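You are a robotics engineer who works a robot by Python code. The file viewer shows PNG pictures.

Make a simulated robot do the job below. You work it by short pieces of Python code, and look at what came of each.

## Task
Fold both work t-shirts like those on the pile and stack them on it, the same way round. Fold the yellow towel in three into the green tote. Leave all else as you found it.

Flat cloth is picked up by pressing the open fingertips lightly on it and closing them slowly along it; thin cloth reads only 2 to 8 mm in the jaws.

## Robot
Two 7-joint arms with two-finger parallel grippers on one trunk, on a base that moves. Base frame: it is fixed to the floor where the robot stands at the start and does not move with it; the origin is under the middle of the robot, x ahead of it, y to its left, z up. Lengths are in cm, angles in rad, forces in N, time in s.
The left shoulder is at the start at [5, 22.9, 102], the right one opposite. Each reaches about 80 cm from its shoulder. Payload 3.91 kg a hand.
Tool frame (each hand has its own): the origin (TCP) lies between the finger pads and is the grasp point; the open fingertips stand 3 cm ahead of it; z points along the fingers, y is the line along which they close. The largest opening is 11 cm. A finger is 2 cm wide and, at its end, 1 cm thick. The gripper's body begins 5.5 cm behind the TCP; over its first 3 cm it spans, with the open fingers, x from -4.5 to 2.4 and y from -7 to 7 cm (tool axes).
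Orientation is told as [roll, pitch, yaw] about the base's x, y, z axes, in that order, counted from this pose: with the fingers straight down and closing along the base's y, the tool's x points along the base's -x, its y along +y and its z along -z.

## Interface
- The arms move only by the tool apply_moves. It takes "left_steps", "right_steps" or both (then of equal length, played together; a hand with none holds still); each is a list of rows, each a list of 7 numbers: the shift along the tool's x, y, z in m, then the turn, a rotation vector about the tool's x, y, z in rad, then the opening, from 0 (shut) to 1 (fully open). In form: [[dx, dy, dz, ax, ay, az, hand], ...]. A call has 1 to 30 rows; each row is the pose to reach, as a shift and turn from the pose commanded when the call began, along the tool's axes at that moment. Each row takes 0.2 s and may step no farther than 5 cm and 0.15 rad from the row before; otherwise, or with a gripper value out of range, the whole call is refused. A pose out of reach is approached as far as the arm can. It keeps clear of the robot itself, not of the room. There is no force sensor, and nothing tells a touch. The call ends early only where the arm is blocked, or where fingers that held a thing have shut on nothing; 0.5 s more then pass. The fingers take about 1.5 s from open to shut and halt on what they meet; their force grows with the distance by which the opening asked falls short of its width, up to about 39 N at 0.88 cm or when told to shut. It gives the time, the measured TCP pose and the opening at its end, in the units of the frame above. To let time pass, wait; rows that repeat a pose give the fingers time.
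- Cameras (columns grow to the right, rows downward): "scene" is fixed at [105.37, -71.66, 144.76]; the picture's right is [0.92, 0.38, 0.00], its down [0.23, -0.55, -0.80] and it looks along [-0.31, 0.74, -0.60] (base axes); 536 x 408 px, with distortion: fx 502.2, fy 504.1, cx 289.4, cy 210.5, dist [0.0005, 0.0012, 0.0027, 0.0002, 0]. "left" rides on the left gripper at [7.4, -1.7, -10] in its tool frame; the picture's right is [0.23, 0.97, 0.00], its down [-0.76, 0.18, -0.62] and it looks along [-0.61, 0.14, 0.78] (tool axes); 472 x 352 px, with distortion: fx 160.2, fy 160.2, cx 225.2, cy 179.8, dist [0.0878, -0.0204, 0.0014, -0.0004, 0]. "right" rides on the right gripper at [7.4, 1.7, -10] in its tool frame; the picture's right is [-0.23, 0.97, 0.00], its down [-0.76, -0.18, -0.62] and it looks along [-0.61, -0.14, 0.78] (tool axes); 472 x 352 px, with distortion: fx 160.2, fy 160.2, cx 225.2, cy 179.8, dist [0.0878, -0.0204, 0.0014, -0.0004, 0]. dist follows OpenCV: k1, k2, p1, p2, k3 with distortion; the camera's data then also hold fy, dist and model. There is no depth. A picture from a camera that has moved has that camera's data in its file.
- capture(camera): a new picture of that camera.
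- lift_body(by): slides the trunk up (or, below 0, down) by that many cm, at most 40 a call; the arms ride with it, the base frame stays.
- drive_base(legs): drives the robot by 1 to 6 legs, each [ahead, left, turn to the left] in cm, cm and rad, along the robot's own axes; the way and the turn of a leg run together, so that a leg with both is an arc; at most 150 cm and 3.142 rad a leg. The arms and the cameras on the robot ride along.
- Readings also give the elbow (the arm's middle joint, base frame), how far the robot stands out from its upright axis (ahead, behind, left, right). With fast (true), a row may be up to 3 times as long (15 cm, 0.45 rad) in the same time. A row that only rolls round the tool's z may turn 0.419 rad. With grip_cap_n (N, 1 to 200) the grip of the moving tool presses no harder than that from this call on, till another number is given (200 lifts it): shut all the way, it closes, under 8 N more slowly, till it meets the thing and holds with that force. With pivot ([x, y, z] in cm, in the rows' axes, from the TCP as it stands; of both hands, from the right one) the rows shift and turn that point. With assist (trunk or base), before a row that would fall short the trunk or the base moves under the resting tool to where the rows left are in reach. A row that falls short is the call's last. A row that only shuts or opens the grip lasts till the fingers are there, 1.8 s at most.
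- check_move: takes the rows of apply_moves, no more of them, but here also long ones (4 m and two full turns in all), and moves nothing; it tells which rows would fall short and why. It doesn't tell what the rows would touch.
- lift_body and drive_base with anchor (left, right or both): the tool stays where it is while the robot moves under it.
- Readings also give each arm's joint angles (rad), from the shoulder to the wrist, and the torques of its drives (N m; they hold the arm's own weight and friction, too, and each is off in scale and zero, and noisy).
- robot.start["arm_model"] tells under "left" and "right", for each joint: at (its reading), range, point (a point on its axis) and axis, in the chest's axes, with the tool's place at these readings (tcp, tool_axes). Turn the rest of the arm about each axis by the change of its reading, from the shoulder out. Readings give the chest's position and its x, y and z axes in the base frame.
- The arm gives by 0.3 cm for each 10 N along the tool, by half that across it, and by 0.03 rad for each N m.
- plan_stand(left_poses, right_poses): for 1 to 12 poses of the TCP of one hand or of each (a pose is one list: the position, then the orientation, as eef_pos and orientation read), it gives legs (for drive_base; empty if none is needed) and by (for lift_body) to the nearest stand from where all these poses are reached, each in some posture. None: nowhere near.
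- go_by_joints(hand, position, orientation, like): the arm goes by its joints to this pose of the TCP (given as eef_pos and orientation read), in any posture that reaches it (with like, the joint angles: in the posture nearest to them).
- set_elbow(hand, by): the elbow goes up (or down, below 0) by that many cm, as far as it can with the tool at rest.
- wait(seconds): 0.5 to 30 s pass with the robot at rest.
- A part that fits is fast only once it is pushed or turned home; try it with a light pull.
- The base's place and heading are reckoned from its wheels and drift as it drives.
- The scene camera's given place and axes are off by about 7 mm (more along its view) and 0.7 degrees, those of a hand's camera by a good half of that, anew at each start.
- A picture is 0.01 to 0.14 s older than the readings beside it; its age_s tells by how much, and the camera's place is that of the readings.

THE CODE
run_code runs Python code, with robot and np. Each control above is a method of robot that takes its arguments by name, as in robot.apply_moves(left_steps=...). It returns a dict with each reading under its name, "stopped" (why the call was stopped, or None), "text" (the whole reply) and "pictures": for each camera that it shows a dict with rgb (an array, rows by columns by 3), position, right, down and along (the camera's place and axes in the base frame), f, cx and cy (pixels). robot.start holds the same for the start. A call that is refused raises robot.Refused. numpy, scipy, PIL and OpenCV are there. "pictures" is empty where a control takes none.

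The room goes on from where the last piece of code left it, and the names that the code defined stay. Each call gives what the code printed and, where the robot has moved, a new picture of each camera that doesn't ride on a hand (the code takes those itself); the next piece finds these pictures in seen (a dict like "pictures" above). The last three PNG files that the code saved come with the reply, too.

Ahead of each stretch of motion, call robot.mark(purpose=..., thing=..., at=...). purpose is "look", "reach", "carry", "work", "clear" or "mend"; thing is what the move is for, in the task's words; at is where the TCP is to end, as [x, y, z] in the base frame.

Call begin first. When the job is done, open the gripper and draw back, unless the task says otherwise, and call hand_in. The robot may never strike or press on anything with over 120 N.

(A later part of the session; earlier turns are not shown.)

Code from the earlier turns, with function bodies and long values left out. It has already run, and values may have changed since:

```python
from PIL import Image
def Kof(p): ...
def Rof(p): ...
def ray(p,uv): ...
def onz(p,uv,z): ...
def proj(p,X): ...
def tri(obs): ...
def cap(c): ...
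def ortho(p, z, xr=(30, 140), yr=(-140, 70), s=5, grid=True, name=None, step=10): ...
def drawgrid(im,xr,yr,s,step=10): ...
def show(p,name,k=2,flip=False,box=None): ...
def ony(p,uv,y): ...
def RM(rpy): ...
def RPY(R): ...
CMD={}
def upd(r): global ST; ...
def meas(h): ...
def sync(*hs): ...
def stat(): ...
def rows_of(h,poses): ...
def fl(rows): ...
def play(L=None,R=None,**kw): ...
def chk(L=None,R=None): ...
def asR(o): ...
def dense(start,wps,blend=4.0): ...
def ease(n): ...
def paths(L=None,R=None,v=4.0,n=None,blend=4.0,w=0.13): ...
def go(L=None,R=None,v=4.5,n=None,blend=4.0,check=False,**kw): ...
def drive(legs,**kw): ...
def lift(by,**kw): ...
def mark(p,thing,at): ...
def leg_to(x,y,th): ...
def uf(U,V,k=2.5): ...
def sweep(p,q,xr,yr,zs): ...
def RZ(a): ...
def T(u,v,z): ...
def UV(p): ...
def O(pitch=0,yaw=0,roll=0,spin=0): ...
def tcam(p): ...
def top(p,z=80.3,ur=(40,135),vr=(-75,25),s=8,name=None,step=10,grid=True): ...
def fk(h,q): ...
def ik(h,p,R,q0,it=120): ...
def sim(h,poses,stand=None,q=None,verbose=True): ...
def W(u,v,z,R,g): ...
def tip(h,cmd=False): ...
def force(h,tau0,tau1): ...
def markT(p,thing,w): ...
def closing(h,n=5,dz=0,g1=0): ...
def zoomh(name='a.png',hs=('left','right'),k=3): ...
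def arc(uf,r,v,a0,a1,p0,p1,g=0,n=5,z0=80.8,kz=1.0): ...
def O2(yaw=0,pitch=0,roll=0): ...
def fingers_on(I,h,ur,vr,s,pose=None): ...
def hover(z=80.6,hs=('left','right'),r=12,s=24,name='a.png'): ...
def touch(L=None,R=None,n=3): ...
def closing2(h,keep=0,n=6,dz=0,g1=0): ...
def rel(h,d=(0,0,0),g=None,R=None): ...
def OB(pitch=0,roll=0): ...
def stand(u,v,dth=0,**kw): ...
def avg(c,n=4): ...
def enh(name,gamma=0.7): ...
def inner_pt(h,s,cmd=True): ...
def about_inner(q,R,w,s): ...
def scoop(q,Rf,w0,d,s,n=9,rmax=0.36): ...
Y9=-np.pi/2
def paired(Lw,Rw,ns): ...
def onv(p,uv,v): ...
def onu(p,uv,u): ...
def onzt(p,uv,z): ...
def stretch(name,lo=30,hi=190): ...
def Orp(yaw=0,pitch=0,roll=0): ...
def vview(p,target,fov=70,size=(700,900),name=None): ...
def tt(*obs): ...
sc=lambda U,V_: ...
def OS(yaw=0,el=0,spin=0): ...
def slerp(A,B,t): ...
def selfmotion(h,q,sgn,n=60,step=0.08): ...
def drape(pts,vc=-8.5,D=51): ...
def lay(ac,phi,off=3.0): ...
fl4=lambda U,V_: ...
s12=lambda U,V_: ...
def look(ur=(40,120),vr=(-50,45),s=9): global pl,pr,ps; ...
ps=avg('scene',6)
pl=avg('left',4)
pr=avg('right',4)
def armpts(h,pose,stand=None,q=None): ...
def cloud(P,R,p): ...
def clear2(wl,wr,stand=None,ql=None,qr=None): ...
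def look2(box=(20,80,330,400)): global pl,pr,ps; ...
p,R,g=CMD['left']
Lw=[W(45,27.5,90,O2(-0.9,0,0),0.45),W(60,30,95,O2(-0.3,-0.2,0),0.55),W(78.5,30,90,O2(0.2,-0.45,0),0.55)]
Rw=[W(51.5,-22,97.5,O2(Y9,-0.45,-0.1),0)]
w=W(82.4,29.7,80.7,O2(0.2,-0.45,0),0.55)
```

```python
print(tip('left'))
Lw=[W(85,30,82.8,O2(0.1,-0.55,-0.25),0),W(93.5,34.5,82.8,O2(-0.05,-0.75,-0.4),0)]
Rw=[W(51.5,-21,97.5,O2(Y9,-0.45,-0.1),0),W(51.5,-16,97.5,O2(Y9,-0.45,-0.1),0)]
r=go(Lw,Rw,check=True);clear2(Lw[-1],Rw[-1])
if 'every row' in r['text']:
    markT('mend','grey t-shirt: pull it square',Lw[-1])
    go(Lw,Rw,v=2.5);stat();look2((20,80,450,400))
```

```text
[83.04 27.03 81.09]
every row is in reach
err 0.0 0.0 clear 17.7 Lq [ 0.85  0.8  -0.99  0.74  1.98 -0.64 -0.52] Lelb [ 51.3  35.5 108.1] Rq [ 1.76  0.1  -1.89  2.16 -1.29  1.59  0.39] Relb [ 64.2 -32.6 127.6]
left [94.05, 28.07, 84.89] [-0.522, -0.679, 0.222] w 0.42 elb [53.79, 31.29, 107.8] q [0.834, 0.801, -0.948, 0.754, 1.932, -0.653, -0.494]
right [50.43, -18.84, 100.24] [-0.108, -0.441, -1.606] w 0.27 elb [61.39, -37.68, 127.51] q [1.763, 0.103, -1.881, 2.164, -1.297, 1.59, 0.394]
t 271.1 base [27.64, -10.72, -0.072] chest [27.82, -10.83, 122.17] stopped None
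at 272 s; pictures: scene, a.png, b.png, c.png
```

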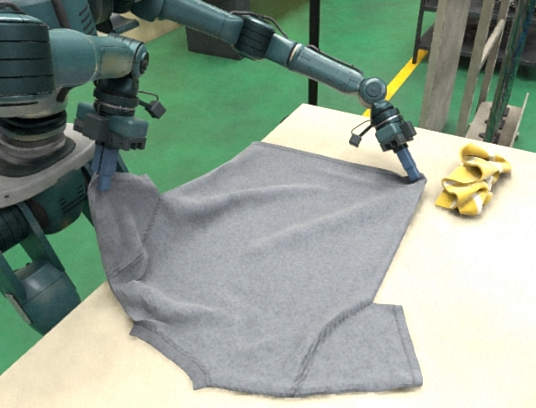

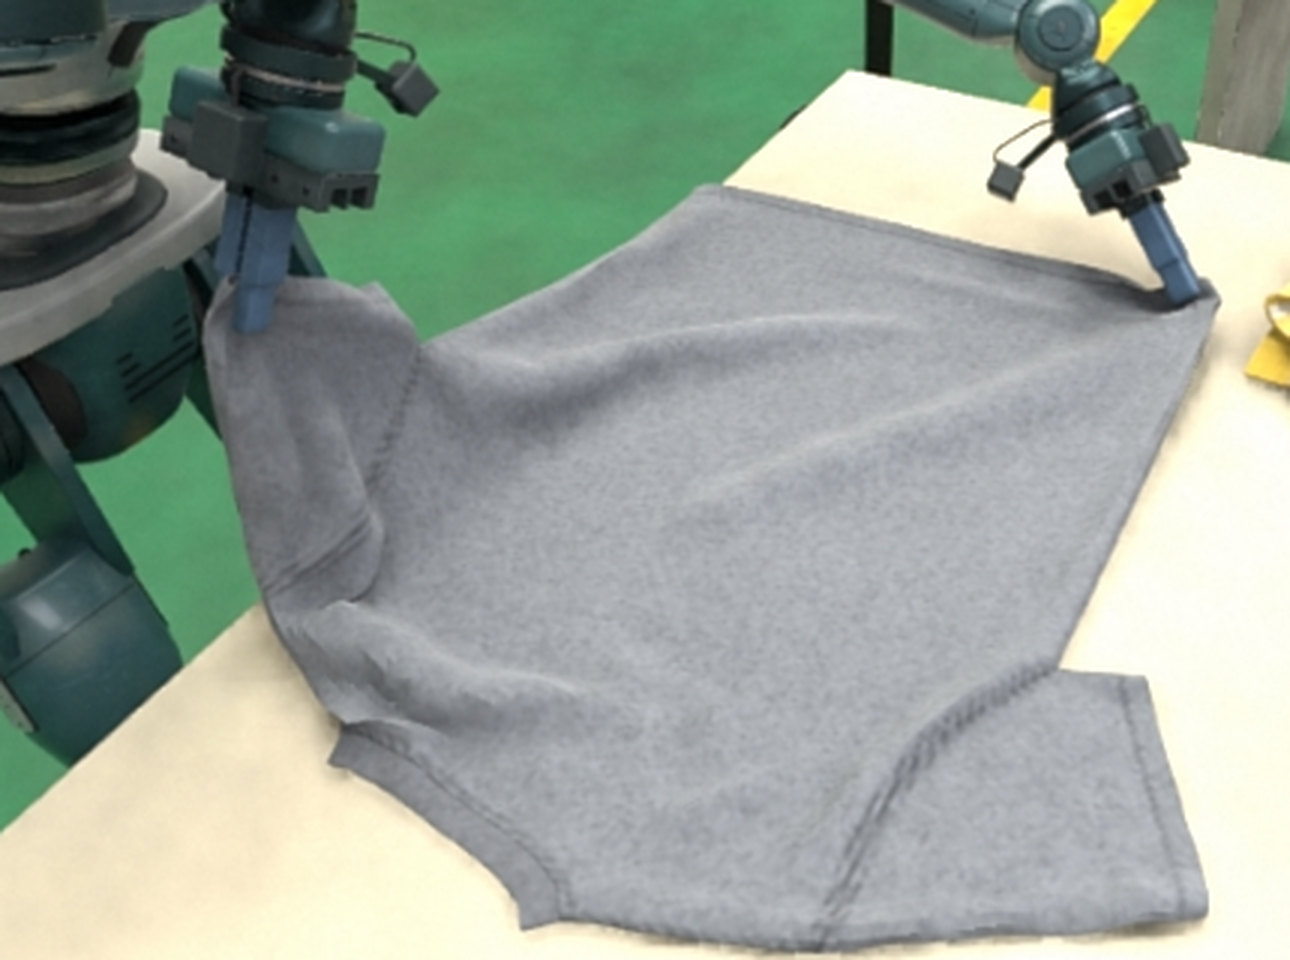

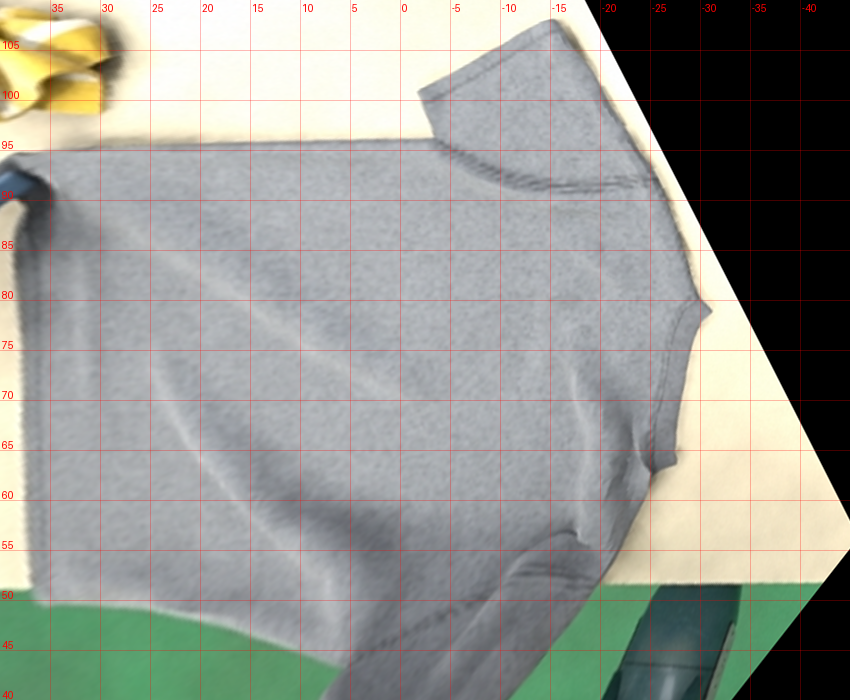

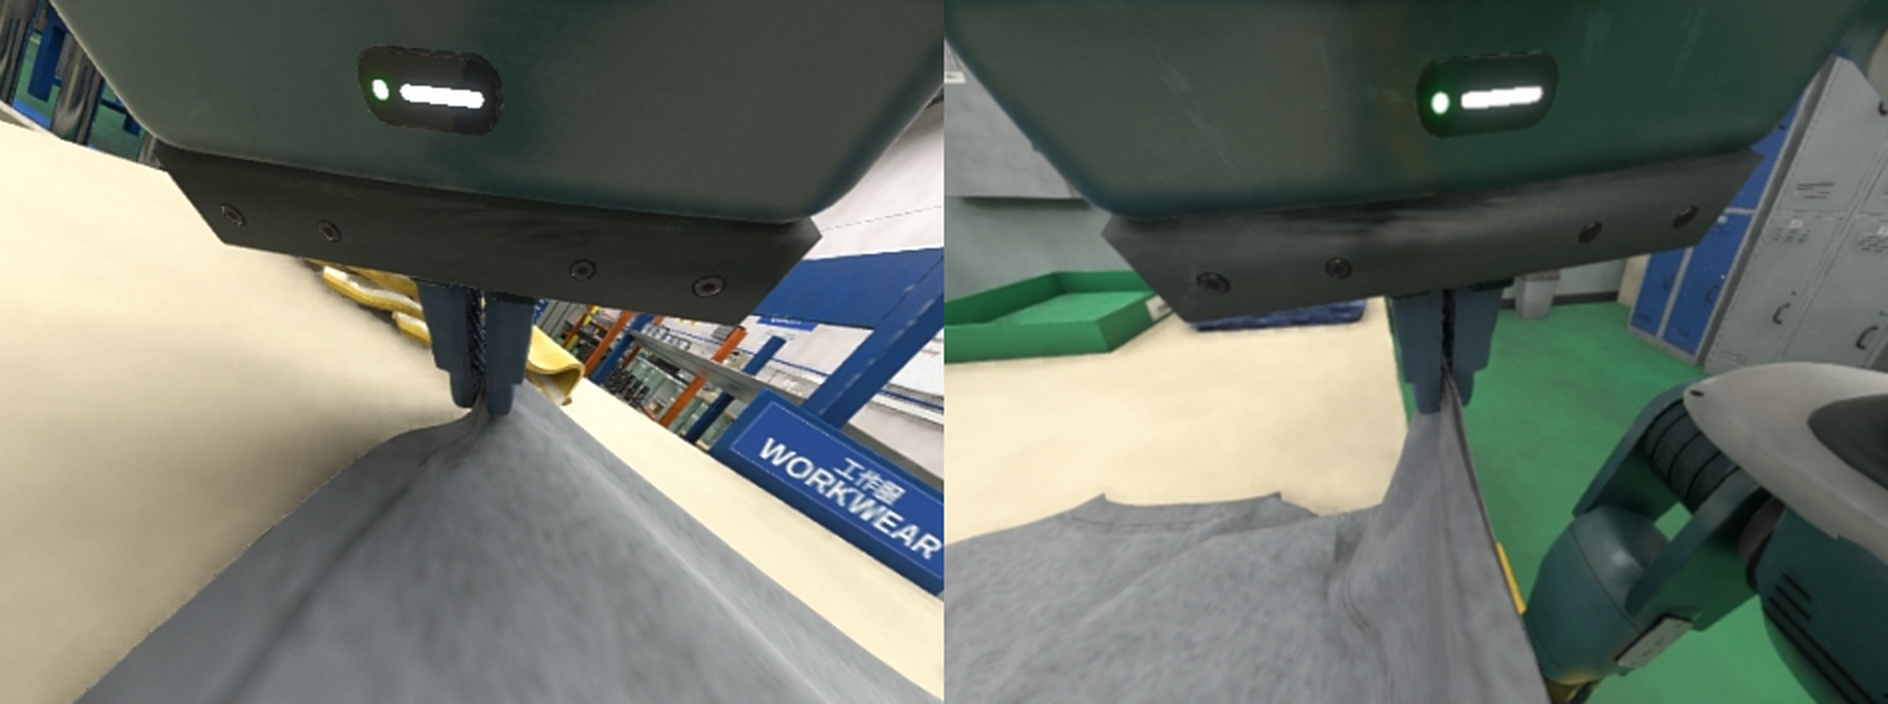

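```python
st=(28.6,-4,0,122)
clear2(W(98.5,39,86,O2(-0.05,-1.05,-0.3),0),W(50,-11.5,95,O2(Y9,-0.45,-0.25),0),st)
mark('mend','grey t-shirt: pull it square',T(97,39,88))
stand(28.6,-4)
Lw=[W(98.5,39,86,O2(-0.05,-1.05,-0.3),0)];Rw=[W(50,-11.5,95,O2(Y9,-0.45,-0.25),0)]
r=go(Lw,Rw,check=True)
if 'every row' in r['text']: go(Lw,Rw,v=2.5)
stat();print(tip('left'),tip('right'))
def look2(box=(20,80,330,400),vr=(-40,50)):
    global ps,pl,pr
    ps=avg('scene',4);show(ps,'a.png',3,box=box)
    top(ps,80.4,(40,115),vr,10,'b.png',step=5)
    pl=avg('left',2);pr=avg('right',2)
    Image.fromarray(np.hstack([pl['rgb'][::-1,::-1],pr['rgb'][::-1,::-1]])).resize((1888,704),Image.LANCZOS).save('c.png')
look2((60,80,500,400))
```

```text
err 0.0 0.0 clear 19.2 Lq [ 0.78  0.73 -0.82  0.78  1.96 -0.36 -0.68] Lelb [ 51.4  38.6 105.9] Rq [ 1.67  0.11 -1.92  2.1  -1.27  1.57  0.29] Relb [ 64.5 -28.5 124.4]
every row is in reach
left [98.75, 31.73, 87.42] [-0.558, -0.979, 0.345] w 0.42 elb [54.28, 34.41, 105.79] q [0.752, 0.747, -0.791, 0.799, 1.953, -0.36, -0.677]
right [49.66, -14.17, 97.67] [-0.272, -0.436, -1.534] w 0.27 elb [62.22, -33.51, 124.4] q [1.667, 0.098, -1.92, 2.103, -1.274, 1.567, 0.302]
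t 273.9 base [28.53, -5.95, -0.088] chest [28.43, -6.4, 122.18] stopped None
[98.48 38.94 86.  ] [ 49.98 -11.46  95.05]
at 275 s; pictures: scene, a.png, b.png, c.png
```

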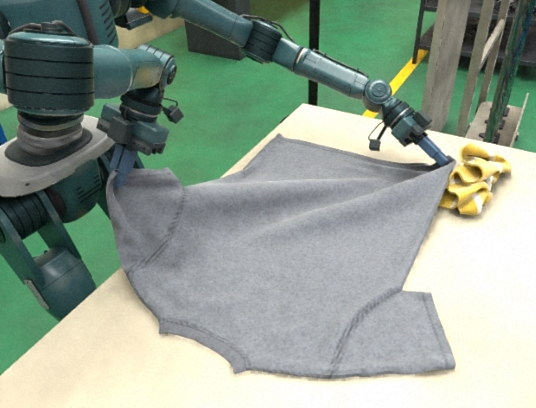

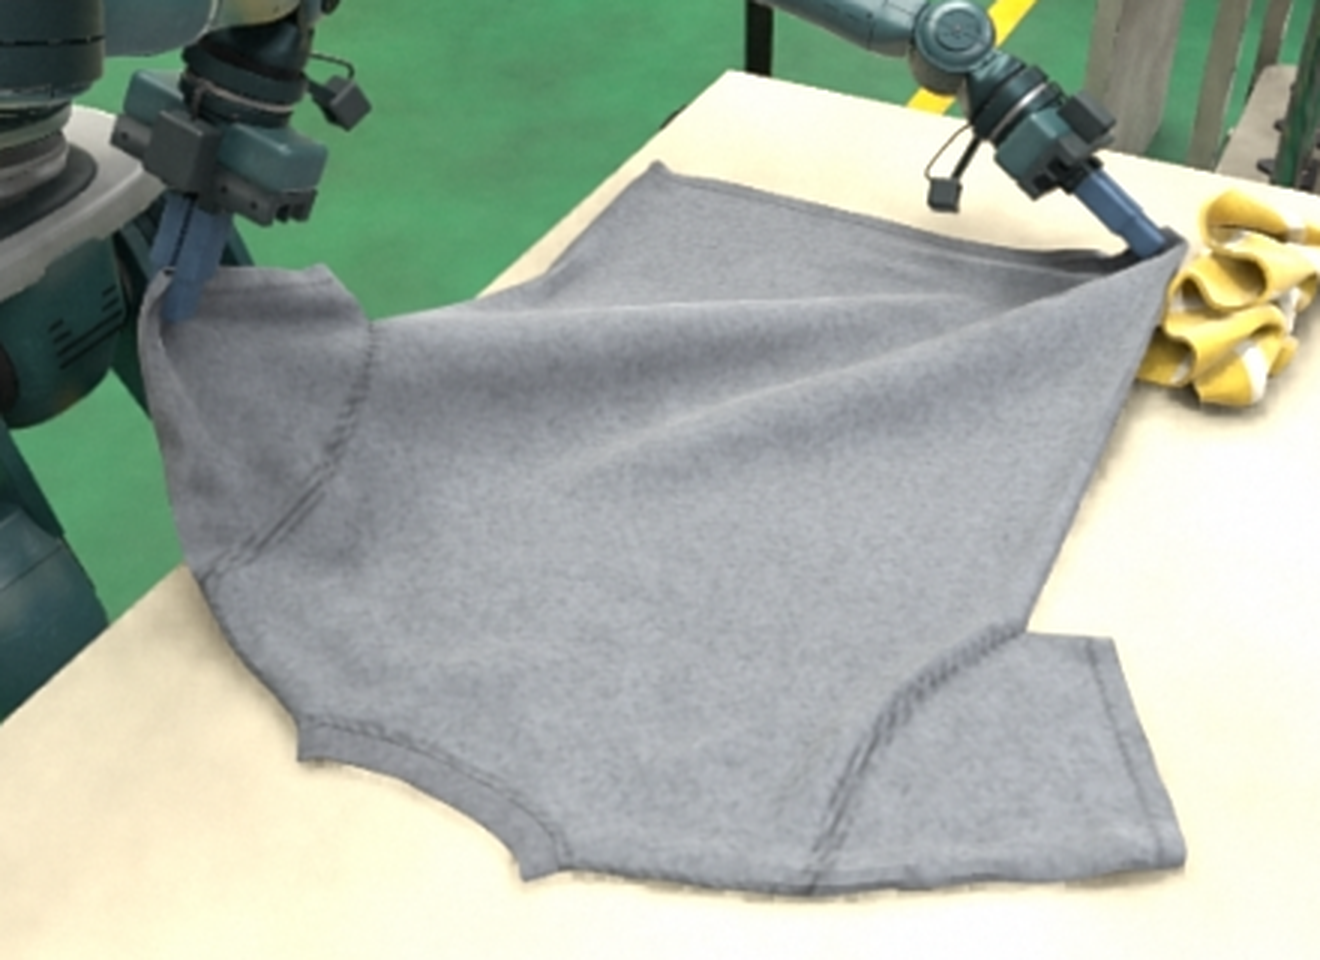

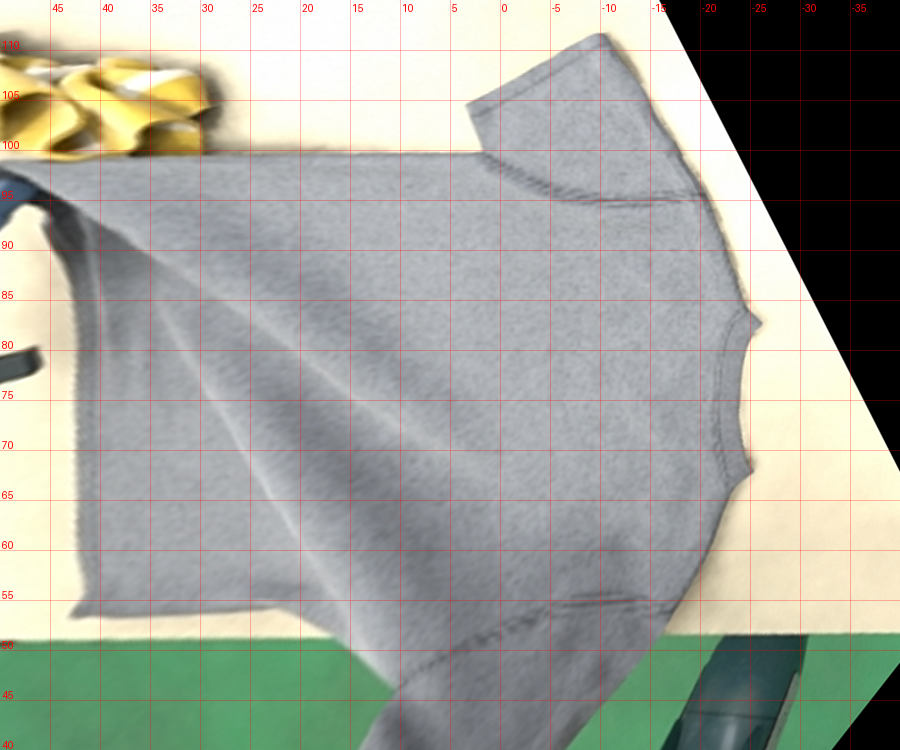

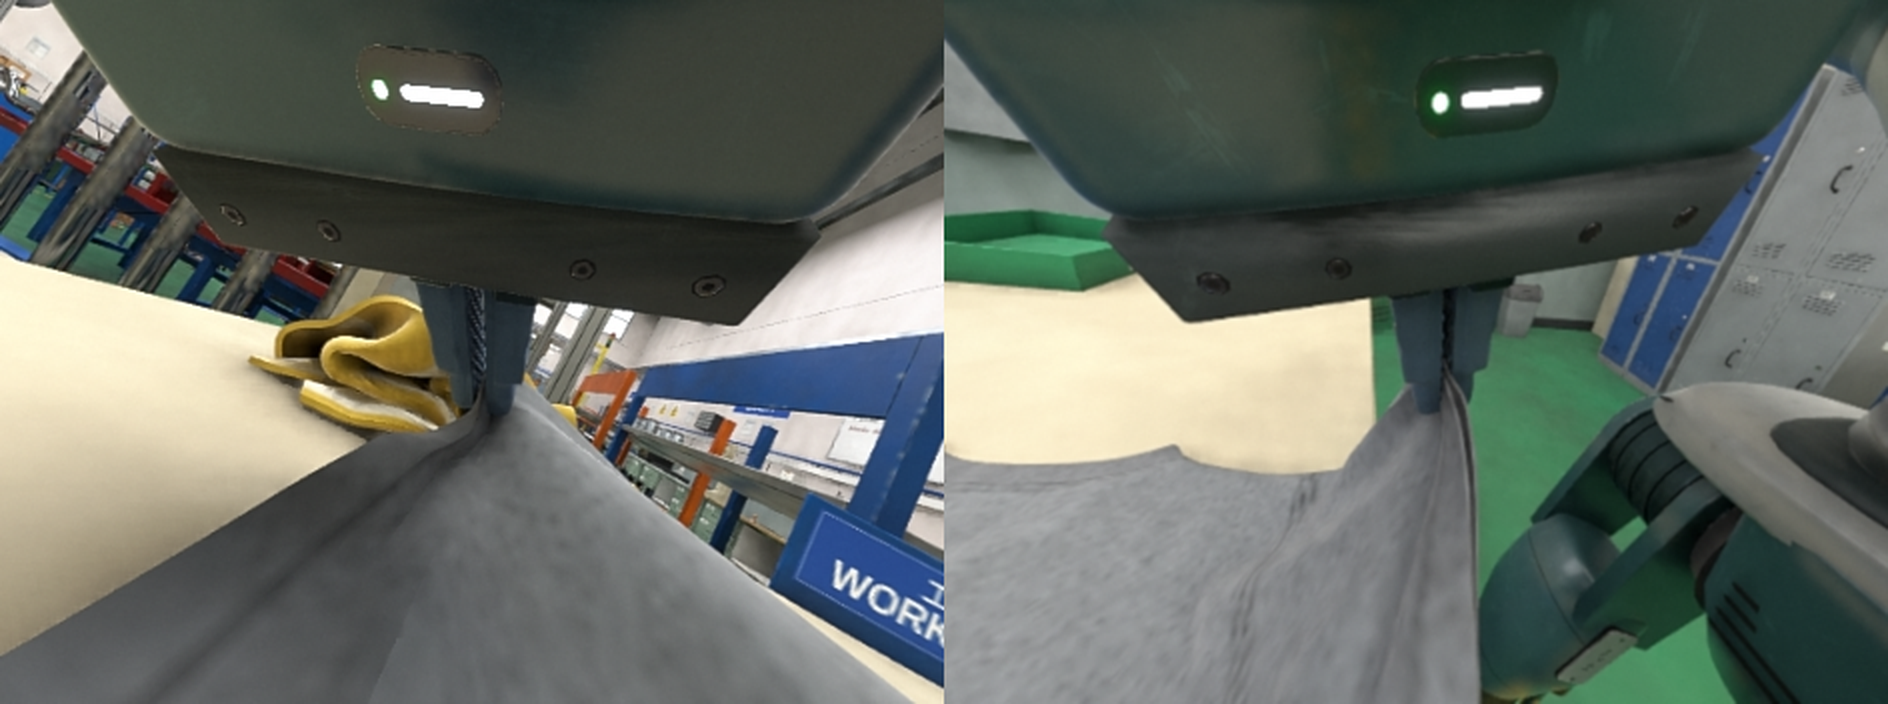

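```python
w=W(95.5,39.5,81.9,O2(-0.05,-0.75,-0.4),0)
Rw=[W(50.5,-11.5,95,O2(Y9,-0.45,-0.25),0)]
r=go([w],Rw,check=True)
markT('mend','grey t-shirt: set the far hem corner down',w)
go([w],Rw,v=2.5)
p,R,g=CMD['left']
play(L=[(p+R[:,1]*0.8*t,R,0.3*t) for t in (0.33,0.66,1,1)])
Lw=[W(93,41.5,87,O2(-0.05,-0.7,-0.3),0.4),W(75,42,94,O2(-0.7,-0.35,0),0.55),W(54,40,90,O2(Y9,0,0),0.55)]
r=go(Lw,None,check=True)
markT('reach','grey t-shirt: near hem corner',Lw[-1])
if 'every row' in r['text']: go(Lw,None)
stat();look2((60,80,500,400))
```

```text
every row is in reach
every row is in reach
left [57.0, 35.56, 93.06] [0.002, 0.005, -1.653] w 6.1 elb [33.71, 46.49, 127.6] q [0.744, 1.857, -1.279, 2.218, 1.419, -1.037, -1.127]
right [50.17, -14.21, 97.62] [-0.276, -0.438, -1.532] w 0.27 elb [62.11, -33.6, 124.39] q [1.667, 0.103, -1.92, 2.087, -1.271, 1.576, 0.283]
t 280.9 base [28.53, -5.95, -0.088] chest [28.43, -6.39, 122.09] stopped None
at 281 s; pictures: scene, a.png, b.png, c.png
```

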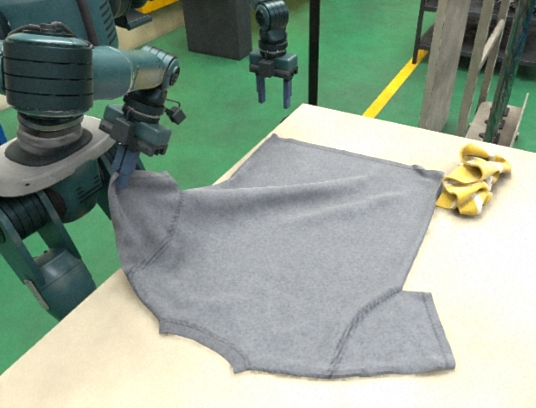

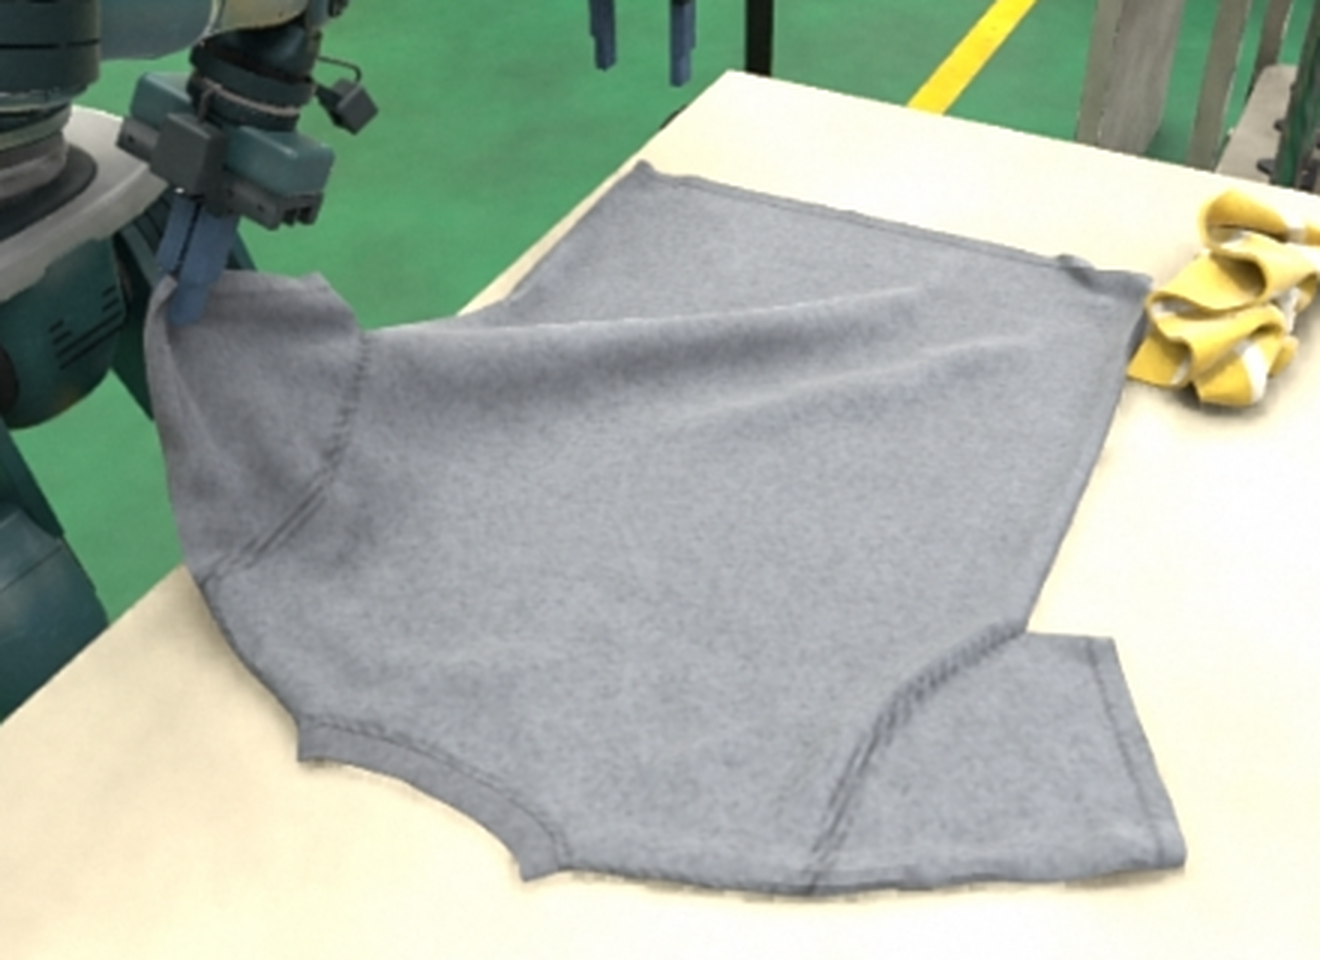

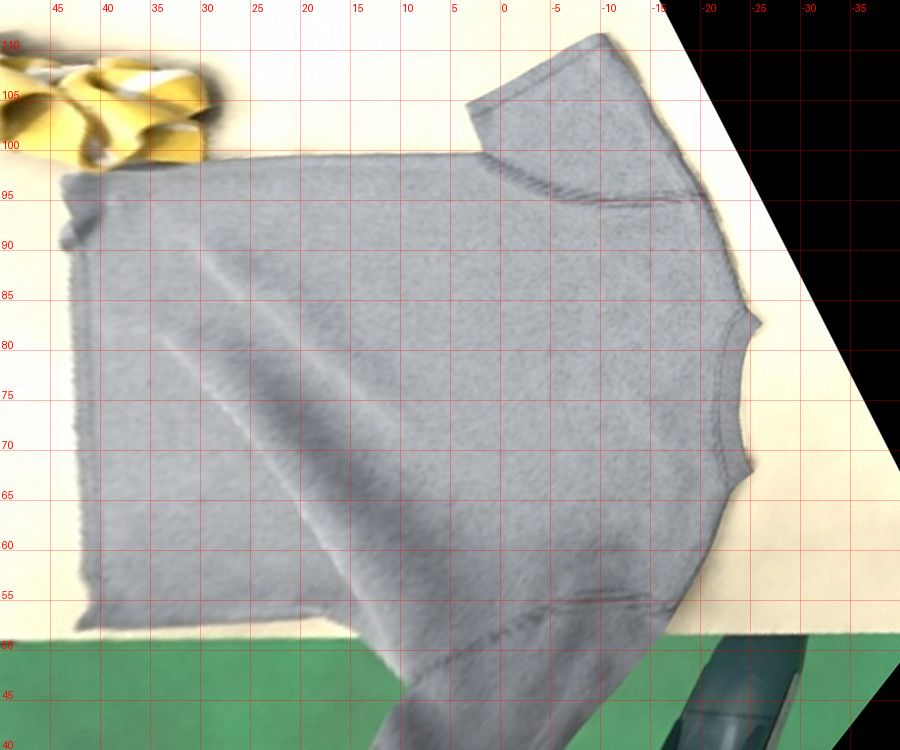

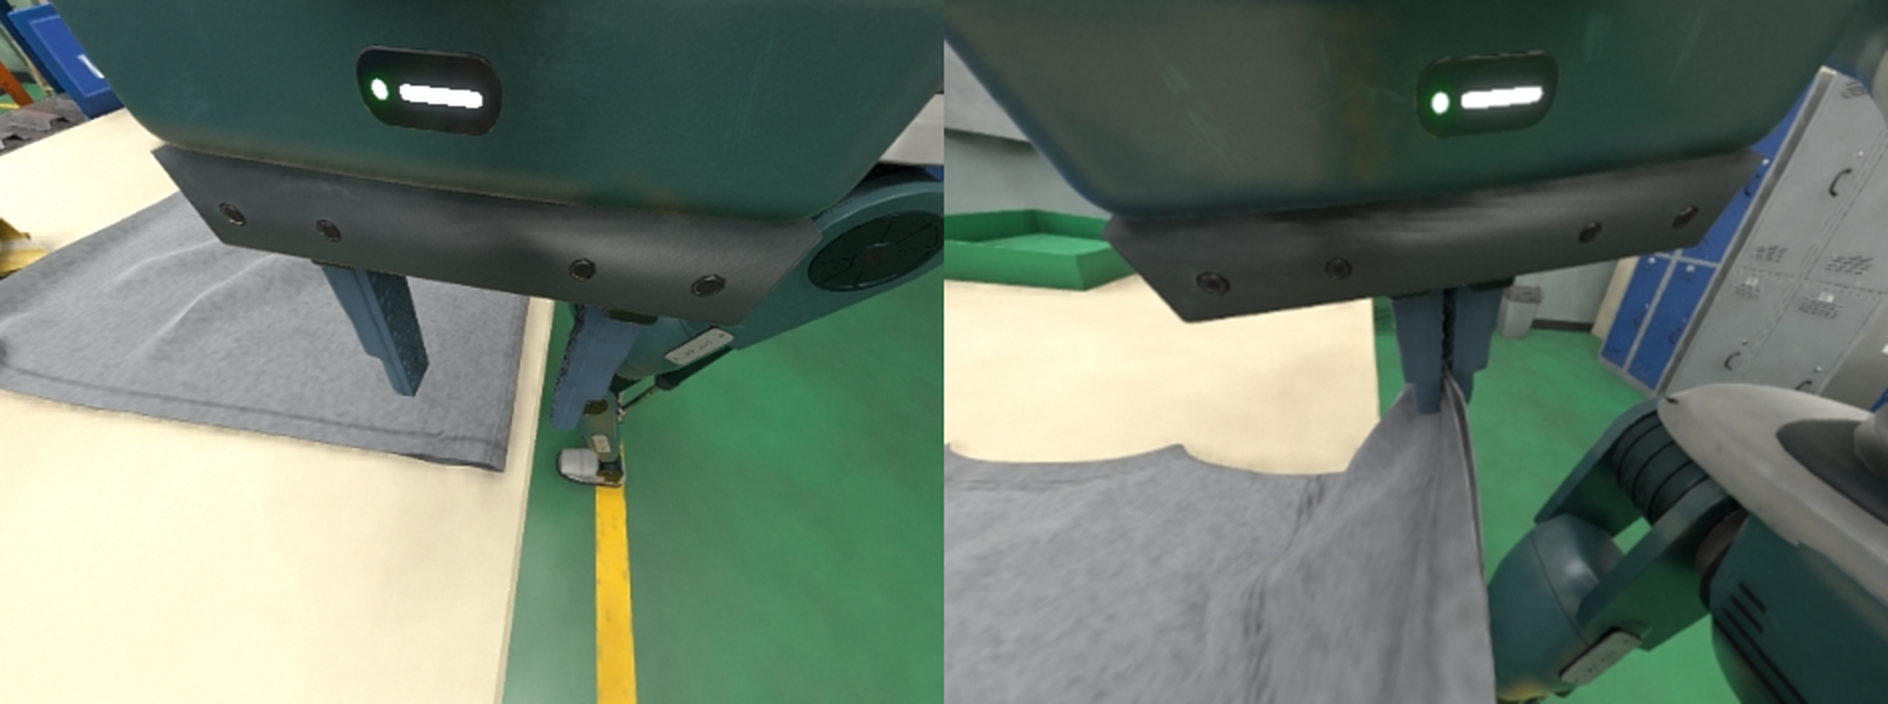

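```python
print(tt((pl,(471-503/2,351-470/2)),(ps,(60+642/3,80+160/3))))
P=hover(80.5,hs=('left',),r=12,s=30)
top(pr,80.5,(45,105),(-45,5),14,'b.png',step=5)
```

```text
(array([53.13, 40.8 , 81.3 ]), [0.05, 0.05])
at 281 s; pictures: a.png, b.png
```

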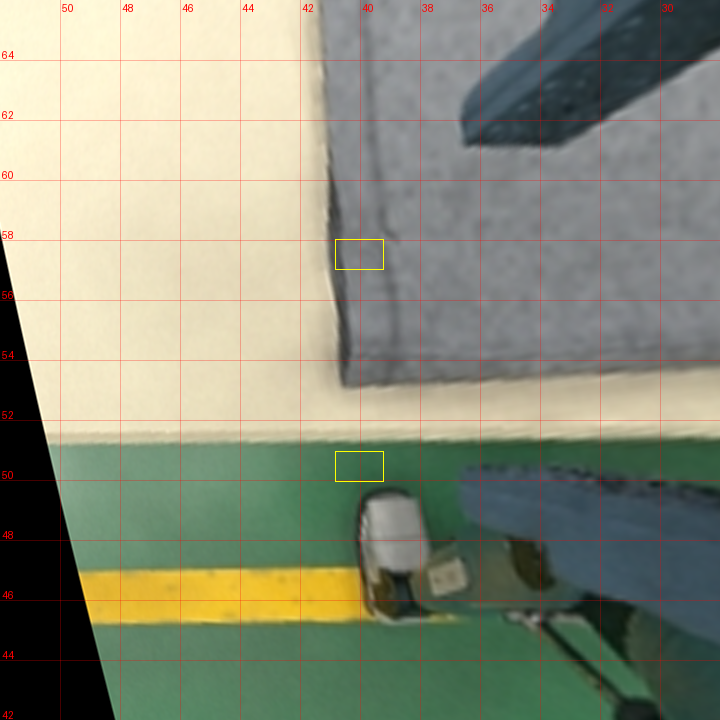

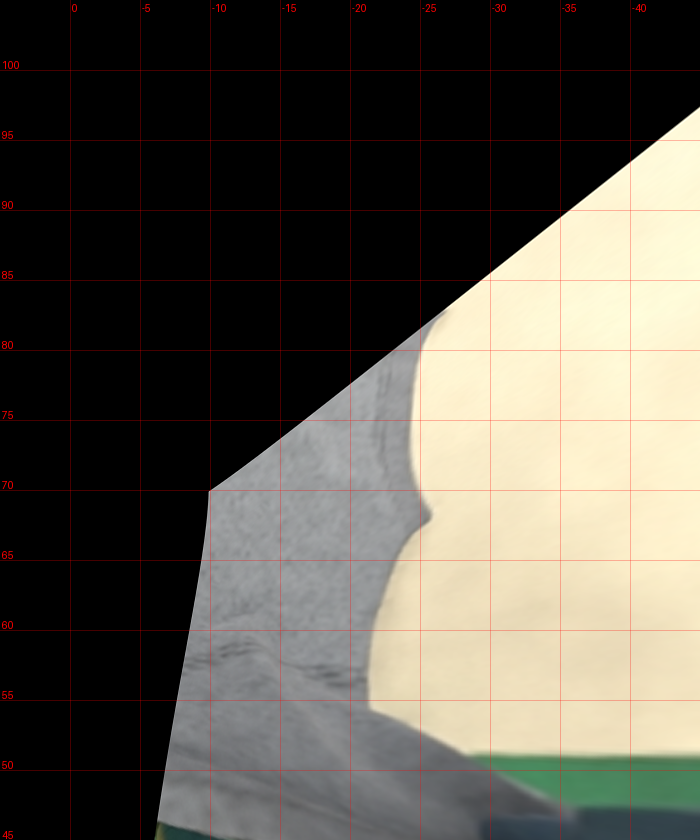

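```python
w=W(54.25,38.9,80.35,O2(Y9,0,0),0.38)
markT('reach','grey t-shirt: near hem corner',w)
go([W(54.25,38.9,82,O2(Y9,0,0),0.38)],None,v=3)
touch(L=w,n=3)
play(L=closing2('left',+1,n=6));stat();print(tip('left'))
P=zoomh('a.png',hs=('left',))
```

```text
left cmd [54.25 38.9  80.35] meas [54.29 38.87 80.54] F [-0.9  0.6  5.4]
left [59.08, 34.28, 83.53] [0.004, -0.002, -1.655] w 0.32 elb [39.21, 46.79, 121.3] q [0.637, 1.592, -1.368, 2.023, 1.215, -0.915, -1.014]
right [50.16, -14.23, 97.62] [-0.276, -0.438, -1.532] w 0.27 elb [62.11, -33.6, 124.39] q [1.667, 0.103, -1.92, 2.087, -1.271, 1.576, 0.283]
t 284.6 base [28.53, -5.95, -0.088] chest [28.41, -6.41, 122.09] stopped None
[56.16 38.89 80.53]
at 285 s; pictures: scene, a.png
```

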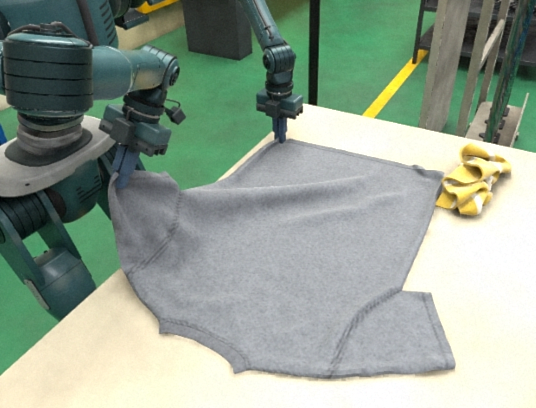

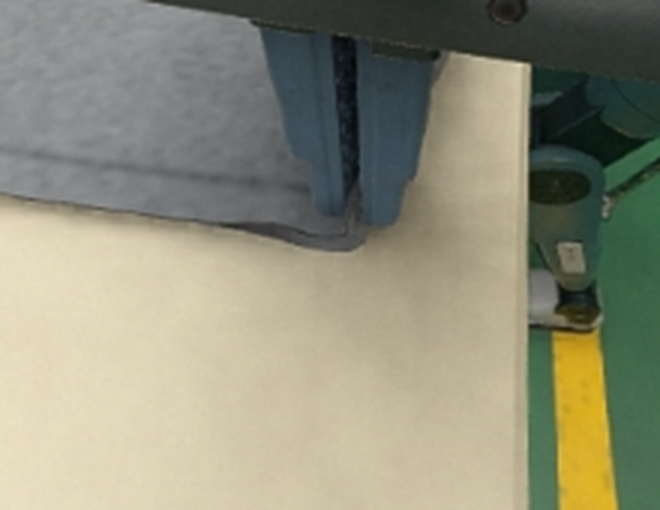

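```python
def Aori(roll,yaw=0,pitch=-0.45): return O2(Y9+yaw,pitch,roll)
Aw=[W(43,-9.5,88,Aori(-0.45),0),W(35.8,-9.5,87.5,Aori(-0.45),0),W(44,-9.3,98,Aori(-0.3),0),W(55,-9.3,101,Aori(-0.2),0),W(68,-9.3,95,Aori(-0.2,0.3,-0.2),0),W(75.5,-9.3,83,Aori(-0.4,0.58,0),0)]
Bw=[W(55,39,82,O2(Y9,0,0.2),0),W(47.8,39,82,O2(Y9,0,0.2),0),W(50,39,86,O2(Y9,0,0.1),0),W(55,39,87.5,O2(Y9,0,0),0),W(60,39,85.5,O2(Y9,0,-0.2),0),W(62.5,39,82,O2(Y9,0,-0.4),0)]
for st in [(22,10,0,122),(20,12,0,122),(24,14,0,128),(22,14,-0.2,122)]:
    print(st);sim('right',Aw,st);sim('left',Bw,st)
```

```text
(22, 10, 0, 122)
r [44.2 -8.2 90.4] err 0.0 [ 1.56  0.49 -2.17  2.17 -1.46  1.5  -0.04] elb [ 55.2 -25.9 120.6]
r [37.  -8.2 89.9] err 0.0 [ 1.49  0.44 -2.22  2.34 -1.56  1.43  0.21] elb [ 55.5 -24.7 118.3]
r [ 44.8  -8.  100.6] err 0.0 [ 1.82  0.55 -2.01  2.36 -1.28  1.61  0.08] elb [ 53.8 -27.5 127.8]
r [ 55.5  -8.  103.6] err 0.0 [ 1.89  0.56 -1.98  2.07 -1.31  1.72 -0.19] elb [ 53.2 -27.7 129.9]
r [68.4 -8.6 97.9] err 0.0 [ 1.72  0.54 -1.96  1.61 -1.47  1.53 -0.86] elb [ 54.3 -27.3 125.3]
r [76.5 -8.7 85.8] err 0.0 [ 1.36  0.14 -1.96  0.62 -1.39  1.56 -1.67] elb [ 57.1 -15.5 114.8]
l [54.4 39.  84.9] err 0.0 [ 0.69  1.28 -1.33  2.23  0.81 -1.15 -0.49] elb [ 34.3  62.  113.9]
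l [47.2 39.  84.9] err 0.0 [ 0.56  1.41 -1.4   2.41  0.61 -1.1  -0.34] elb [ 31.   63.2 116.4]
l [49.7 39.  89. ] err 0.0 [ 0.71  1.4  -1.29  2.4   0.95 -1.25 -0.49] elb [ 32.2  63.1 116.8]
l [55.  39.  90.5] err 0.0 [ 0.84  1.25 -1.22  2.2   1.19 -1.42 -0.63] elb [ 36.   61.7 114.8]
l [60.6 39.  88.4] err 0.0 [ 0.92  1.01 -1.23  1.82  1.34 -1.58 -0.81] elb [ 41.7  58.2 111.7]
l [63.7 39.  84.8] err 0.0 [ 0.96  0.81 -1.27  1.43  1.4  -1.69 -0.98] elb [ 46.   54.  109.3]
(20, 12, 0, 122)
r [44.2 -8.2 90.4] err 0.0 [ 1.58  0.55 -2.19  2.13 -1.47  1.52 -0.14] elb [ 52.3 -25.8 121.2]
r [37.  -8.2 89.9] err 0.0 [ 1.52  0.53 -2.24  2.33 -1.57  1.46  0.1 ] elb [ 52.4 -25.3 119.4]
r [ 44.8  -8.  100.6] err 0.0 [ 1.84  0.63 -2.05  2.33 -1.32  1.63 -0.03] elb [ 50.4 -27.6 128.2]
r [ 55.5  -8.  103.6] err 0.0 [ 1.91  0.6  -2.01  2.02 -1.34  1.72 -0.29] elb [ 50.4 -26.9 130. ]
r [68.4 -8.6 97.9] err 0.0 [ 1.72  0.55 -1.98  1.53 -1.47  1.53 -0.95] elb [ 52.2 -25.6 125.3]
r [76.5 -8.7 85.8] err 0.0 [ 1.31  0.03 -1.97  0.29 -1.38  1.59 -1.87] elb [ 54.8 -10.  113.3]
l [54.4 39.  84.9] err 0.0 [ 0.72  1.18 -1.31  2.18  0.82 -1.22 -0.49] elb [ 34.4  62.8 112.1]
l [47.2 39.  84.9] err 0.0 [ 0.6   1.31 -1.37  2.38  0.65 -1.19 -0.34] elb [ 31.   64.3 114. ]
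l [49.7 39.  89. ] err 0.0 [ 0.75  1.28 -1.28  2.35  0.96 -1.33 -0.46] elb [ 32.7  64.1 114.6]
l [55.  39.  90.5] err 0.0 [ 0.87  1.15 -1.22  2.14  1.18 -1.47 -0.61] elb [ 36.5  62.4 113.3]
l [60.6 39.  88.4] err 0.0 [ 0.96  0.93 -1.23  1.74  1.33 -1.61 -0.8 ] elb [ 41.8  58.5 110.9]
l [63.7 39.  84.8] err 0.0 [ 0.99  0.72 -1.28  1.34  1.4  -1.7  -0.98] elb [ 45.8  53.9 109. ]
(24, 14, 0, 128)
r [44.2 -8.2 90.4] err 0.0 [ 1.47  0.54 -2.34  2.14 -1.65  1.37 -0.06] elb [ 56.  -23.6 123.8]
r [37.  -8.2 89.9] err 0.0 [ 1.37  0.51 -2.41  2.29 -1.8   1.34  0.19] elb [ 55.9 -22.8 121.1]
r [ 44.8  -8.  100.6] err 0.0 [ 1.74  0.62 -2.24  2.42 -1.54  1.49  0.09] elb [ 54.9 -25.7 131.3]
r [ 55.5  -8.  103.6] err 0.0 [ 1.86  0.63 -2.17  2.16 -1.47  1.56 -0.18] elb [ 54.2 -25.9 134.4]
r [68.4 -8.6 97.9] err 0.0 [ 1.7   0.61 -2.13  1.68 -1.53  1.36 -0.86] elb [ 55.2 -25.4 130.3]
r [76.5 -8.7 85.8] err 0.0 [ 1.29  0.2  -2.07  0.63 -1.34  1.42 -1.71] elb [ 58.2 -13.4 118.4]
l [54.4 39.  84.9] err 0.0 [ 0.59  1.1  -1.41  2.14  0.58 -1.15 -0.35] elb [ 38.   63.7 115.1]
l [47.2 39.  84.9] err 0.0 [ 0.45  1.19 -1.48  2.31  0.37 -1.15 -0.19] elb [ 35.   65.  116.1]
l [49.7 39.  89. ] err 0.0 [ 0.6   1.21 -1.4   2.34  0.7  -1.26 -0.33] elb [ 36.6  65.2 117.5]
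l [55.  39.  90.5] err 0.0 [ 0.74  1.11 -1.33  2.17  0.99 -1.36 -0.49] elb [ 39.8  63.9 117. ]
l [60.6 39.  88.4] err 0.0 [ 0.84  0.91 -1.32  1.8   1.22 -1.47 -0.71] elb [ 44.6  60.3 114.8]
l [63.7 39.  84.8] err 0.0 [ 0.88  0.71 -1.34  1.39  1.35 -1.57 -0.92] elb [ 48.3  55.7 112.6]
(22, 14, -0.2, 122)
r [44.2 -8.2 90.4] err 0.0 [ 1.58  0.4  -2.16  2.06 -1.48  1.56 -0.24] elb [ 48.8 -25.7 121.1]
r [37.  -8.2 89.9] err 0.0 [ 1.53  0.42 -2.22  2.28 -1.57  1.51 -0.02] elb [ 48.5 -26.1 119.6]
r [ 44.8  -8.  100.6] err 0.0 [ 1.82  0.48 -2.01  2.26 -1.34  1.66 -0.14] elb [ 46.9 -27.4 128.3]
r [ 55.5  -8.  103.6] err 0.0 [ 1.87  0.42 -1.96  1.94 -1.37  1.73 -0.39] elb [ 47.5 -25.9 129.9]
r [68.4 -8.6 97.9] err 0.0 [ 1.68  0.34 -1.93  1.41 -1.48  1.55 -1.05] elb [ 49.8 -23.7 124.6]
r [76.5 -8.7 85.8] err 2.0 [ 1.31 -0.15 -1.96  0.26 -1.44  1.57 -1.92] elb [ 51.7  -6.  112.5]
l [54.4 39.  84.9] err 0.0 [ 0.61  1.42 -1.39  2.36  0.67 -1.11 -0.2 ] elb [ 41.4  64.4 116.8]
l [47.2 39.  84.9] err 1.5 [ 0.44  1.47 -1.45  2.47  0.43 -1.08 -0.04] elb [ 39.9  65.  117.5]
l [49.7 39.  89. ] err 1.7 [ 0.57  1.51 -1.29  2.47  0.87 -1.17 -0.27] elb [ 40.   65.2 119.2]
l [55.  39.  90.5] err 0.0 [ 0.69  1.45 -1.18  2.36  1.14 -1.31 -0.42] elb [ 41.6  64.5 118.1]
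l [60.6 39.  88.4] err 0.0 [ 0.77  1.23 -1.16  2.    1.36 -1.48 -0.64] elb [ 45.9  61.7 114. ]
l [63.7 39.  84.8] err 0.0 [ 0.81  1.04 -1.18  1.65  1.46 -1.61 -0.82] elb [ 49.4  58.1 110.6]
at 285 s; pictures: none, as the robot has not moved
```

```python
mark('work','grey t-shirt: draw it within reach for the side folds',T(36,-9.5,90))
go([W(55.8,38.9,81.8,O2(Y9,0,0.1),0)],[W(48,-10,92,Aori(-0.35),0)],v=2.5)
stand(23,11,anchor='both');stat()
Aw=[W(43,-9.3,88,Aori(-0.45),0),W(36,-9.3,87.5,Aori(-0.45),0)]
Bw=[W(55,39,82,O2(Y9,0,0.2),0),W(47.8,39,82,O2(Y9,0,0.2),0)]
PP=paired(Bw,Aw,[4,5]);r=chk(**PP)
if 'every row' in r['text']: play(**PP)
stat();look2((60,80,500,400))
```

```text
left [58.31, 34.43, 84.83] [0.096, 0.002, -1.65] w 0.32 elb [41.49, 58.81, 113.2] q [0.761, 1.213, -1.353, 2.164, 0.939, -1.232, -0.545]
right [48.03, -12.45, 94.58] [-0.384, -0.423, -1.482] w 0.27 elb [52.82, -31.38, 124.31] q [1.689, 0.555, -2.128, 2.189, -1.435, 1.562, -0.08]
t 289.4 base [23.56, 8.72, -0.074] chest [23.56, 8.78, 122.13] stopped None
every row is in reach
left [50.16, 35.09, 84.99] [0.198, -0.002, -1.651] w 0.32 elb [36.79, 61.01, 116.11] q [0.572, 1.395, -1.431, 2.431, 0.576, -1.119, -0.305]
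right [36.41, -10.9, 89.9] [-0.494, -0.403, -1.445] w 0.27 elb [54.13, -28.68, 118.11] q [1.468, 0.454, -2.234, 2.361, -1.583, 1.433, 0.23]
t 291.7 base [23.56, 8.73, -0.074] chest [23.56, 8.78, 122.21] stopped None
at 292 s; pictures: scene, a.png, b.png, c.png
```

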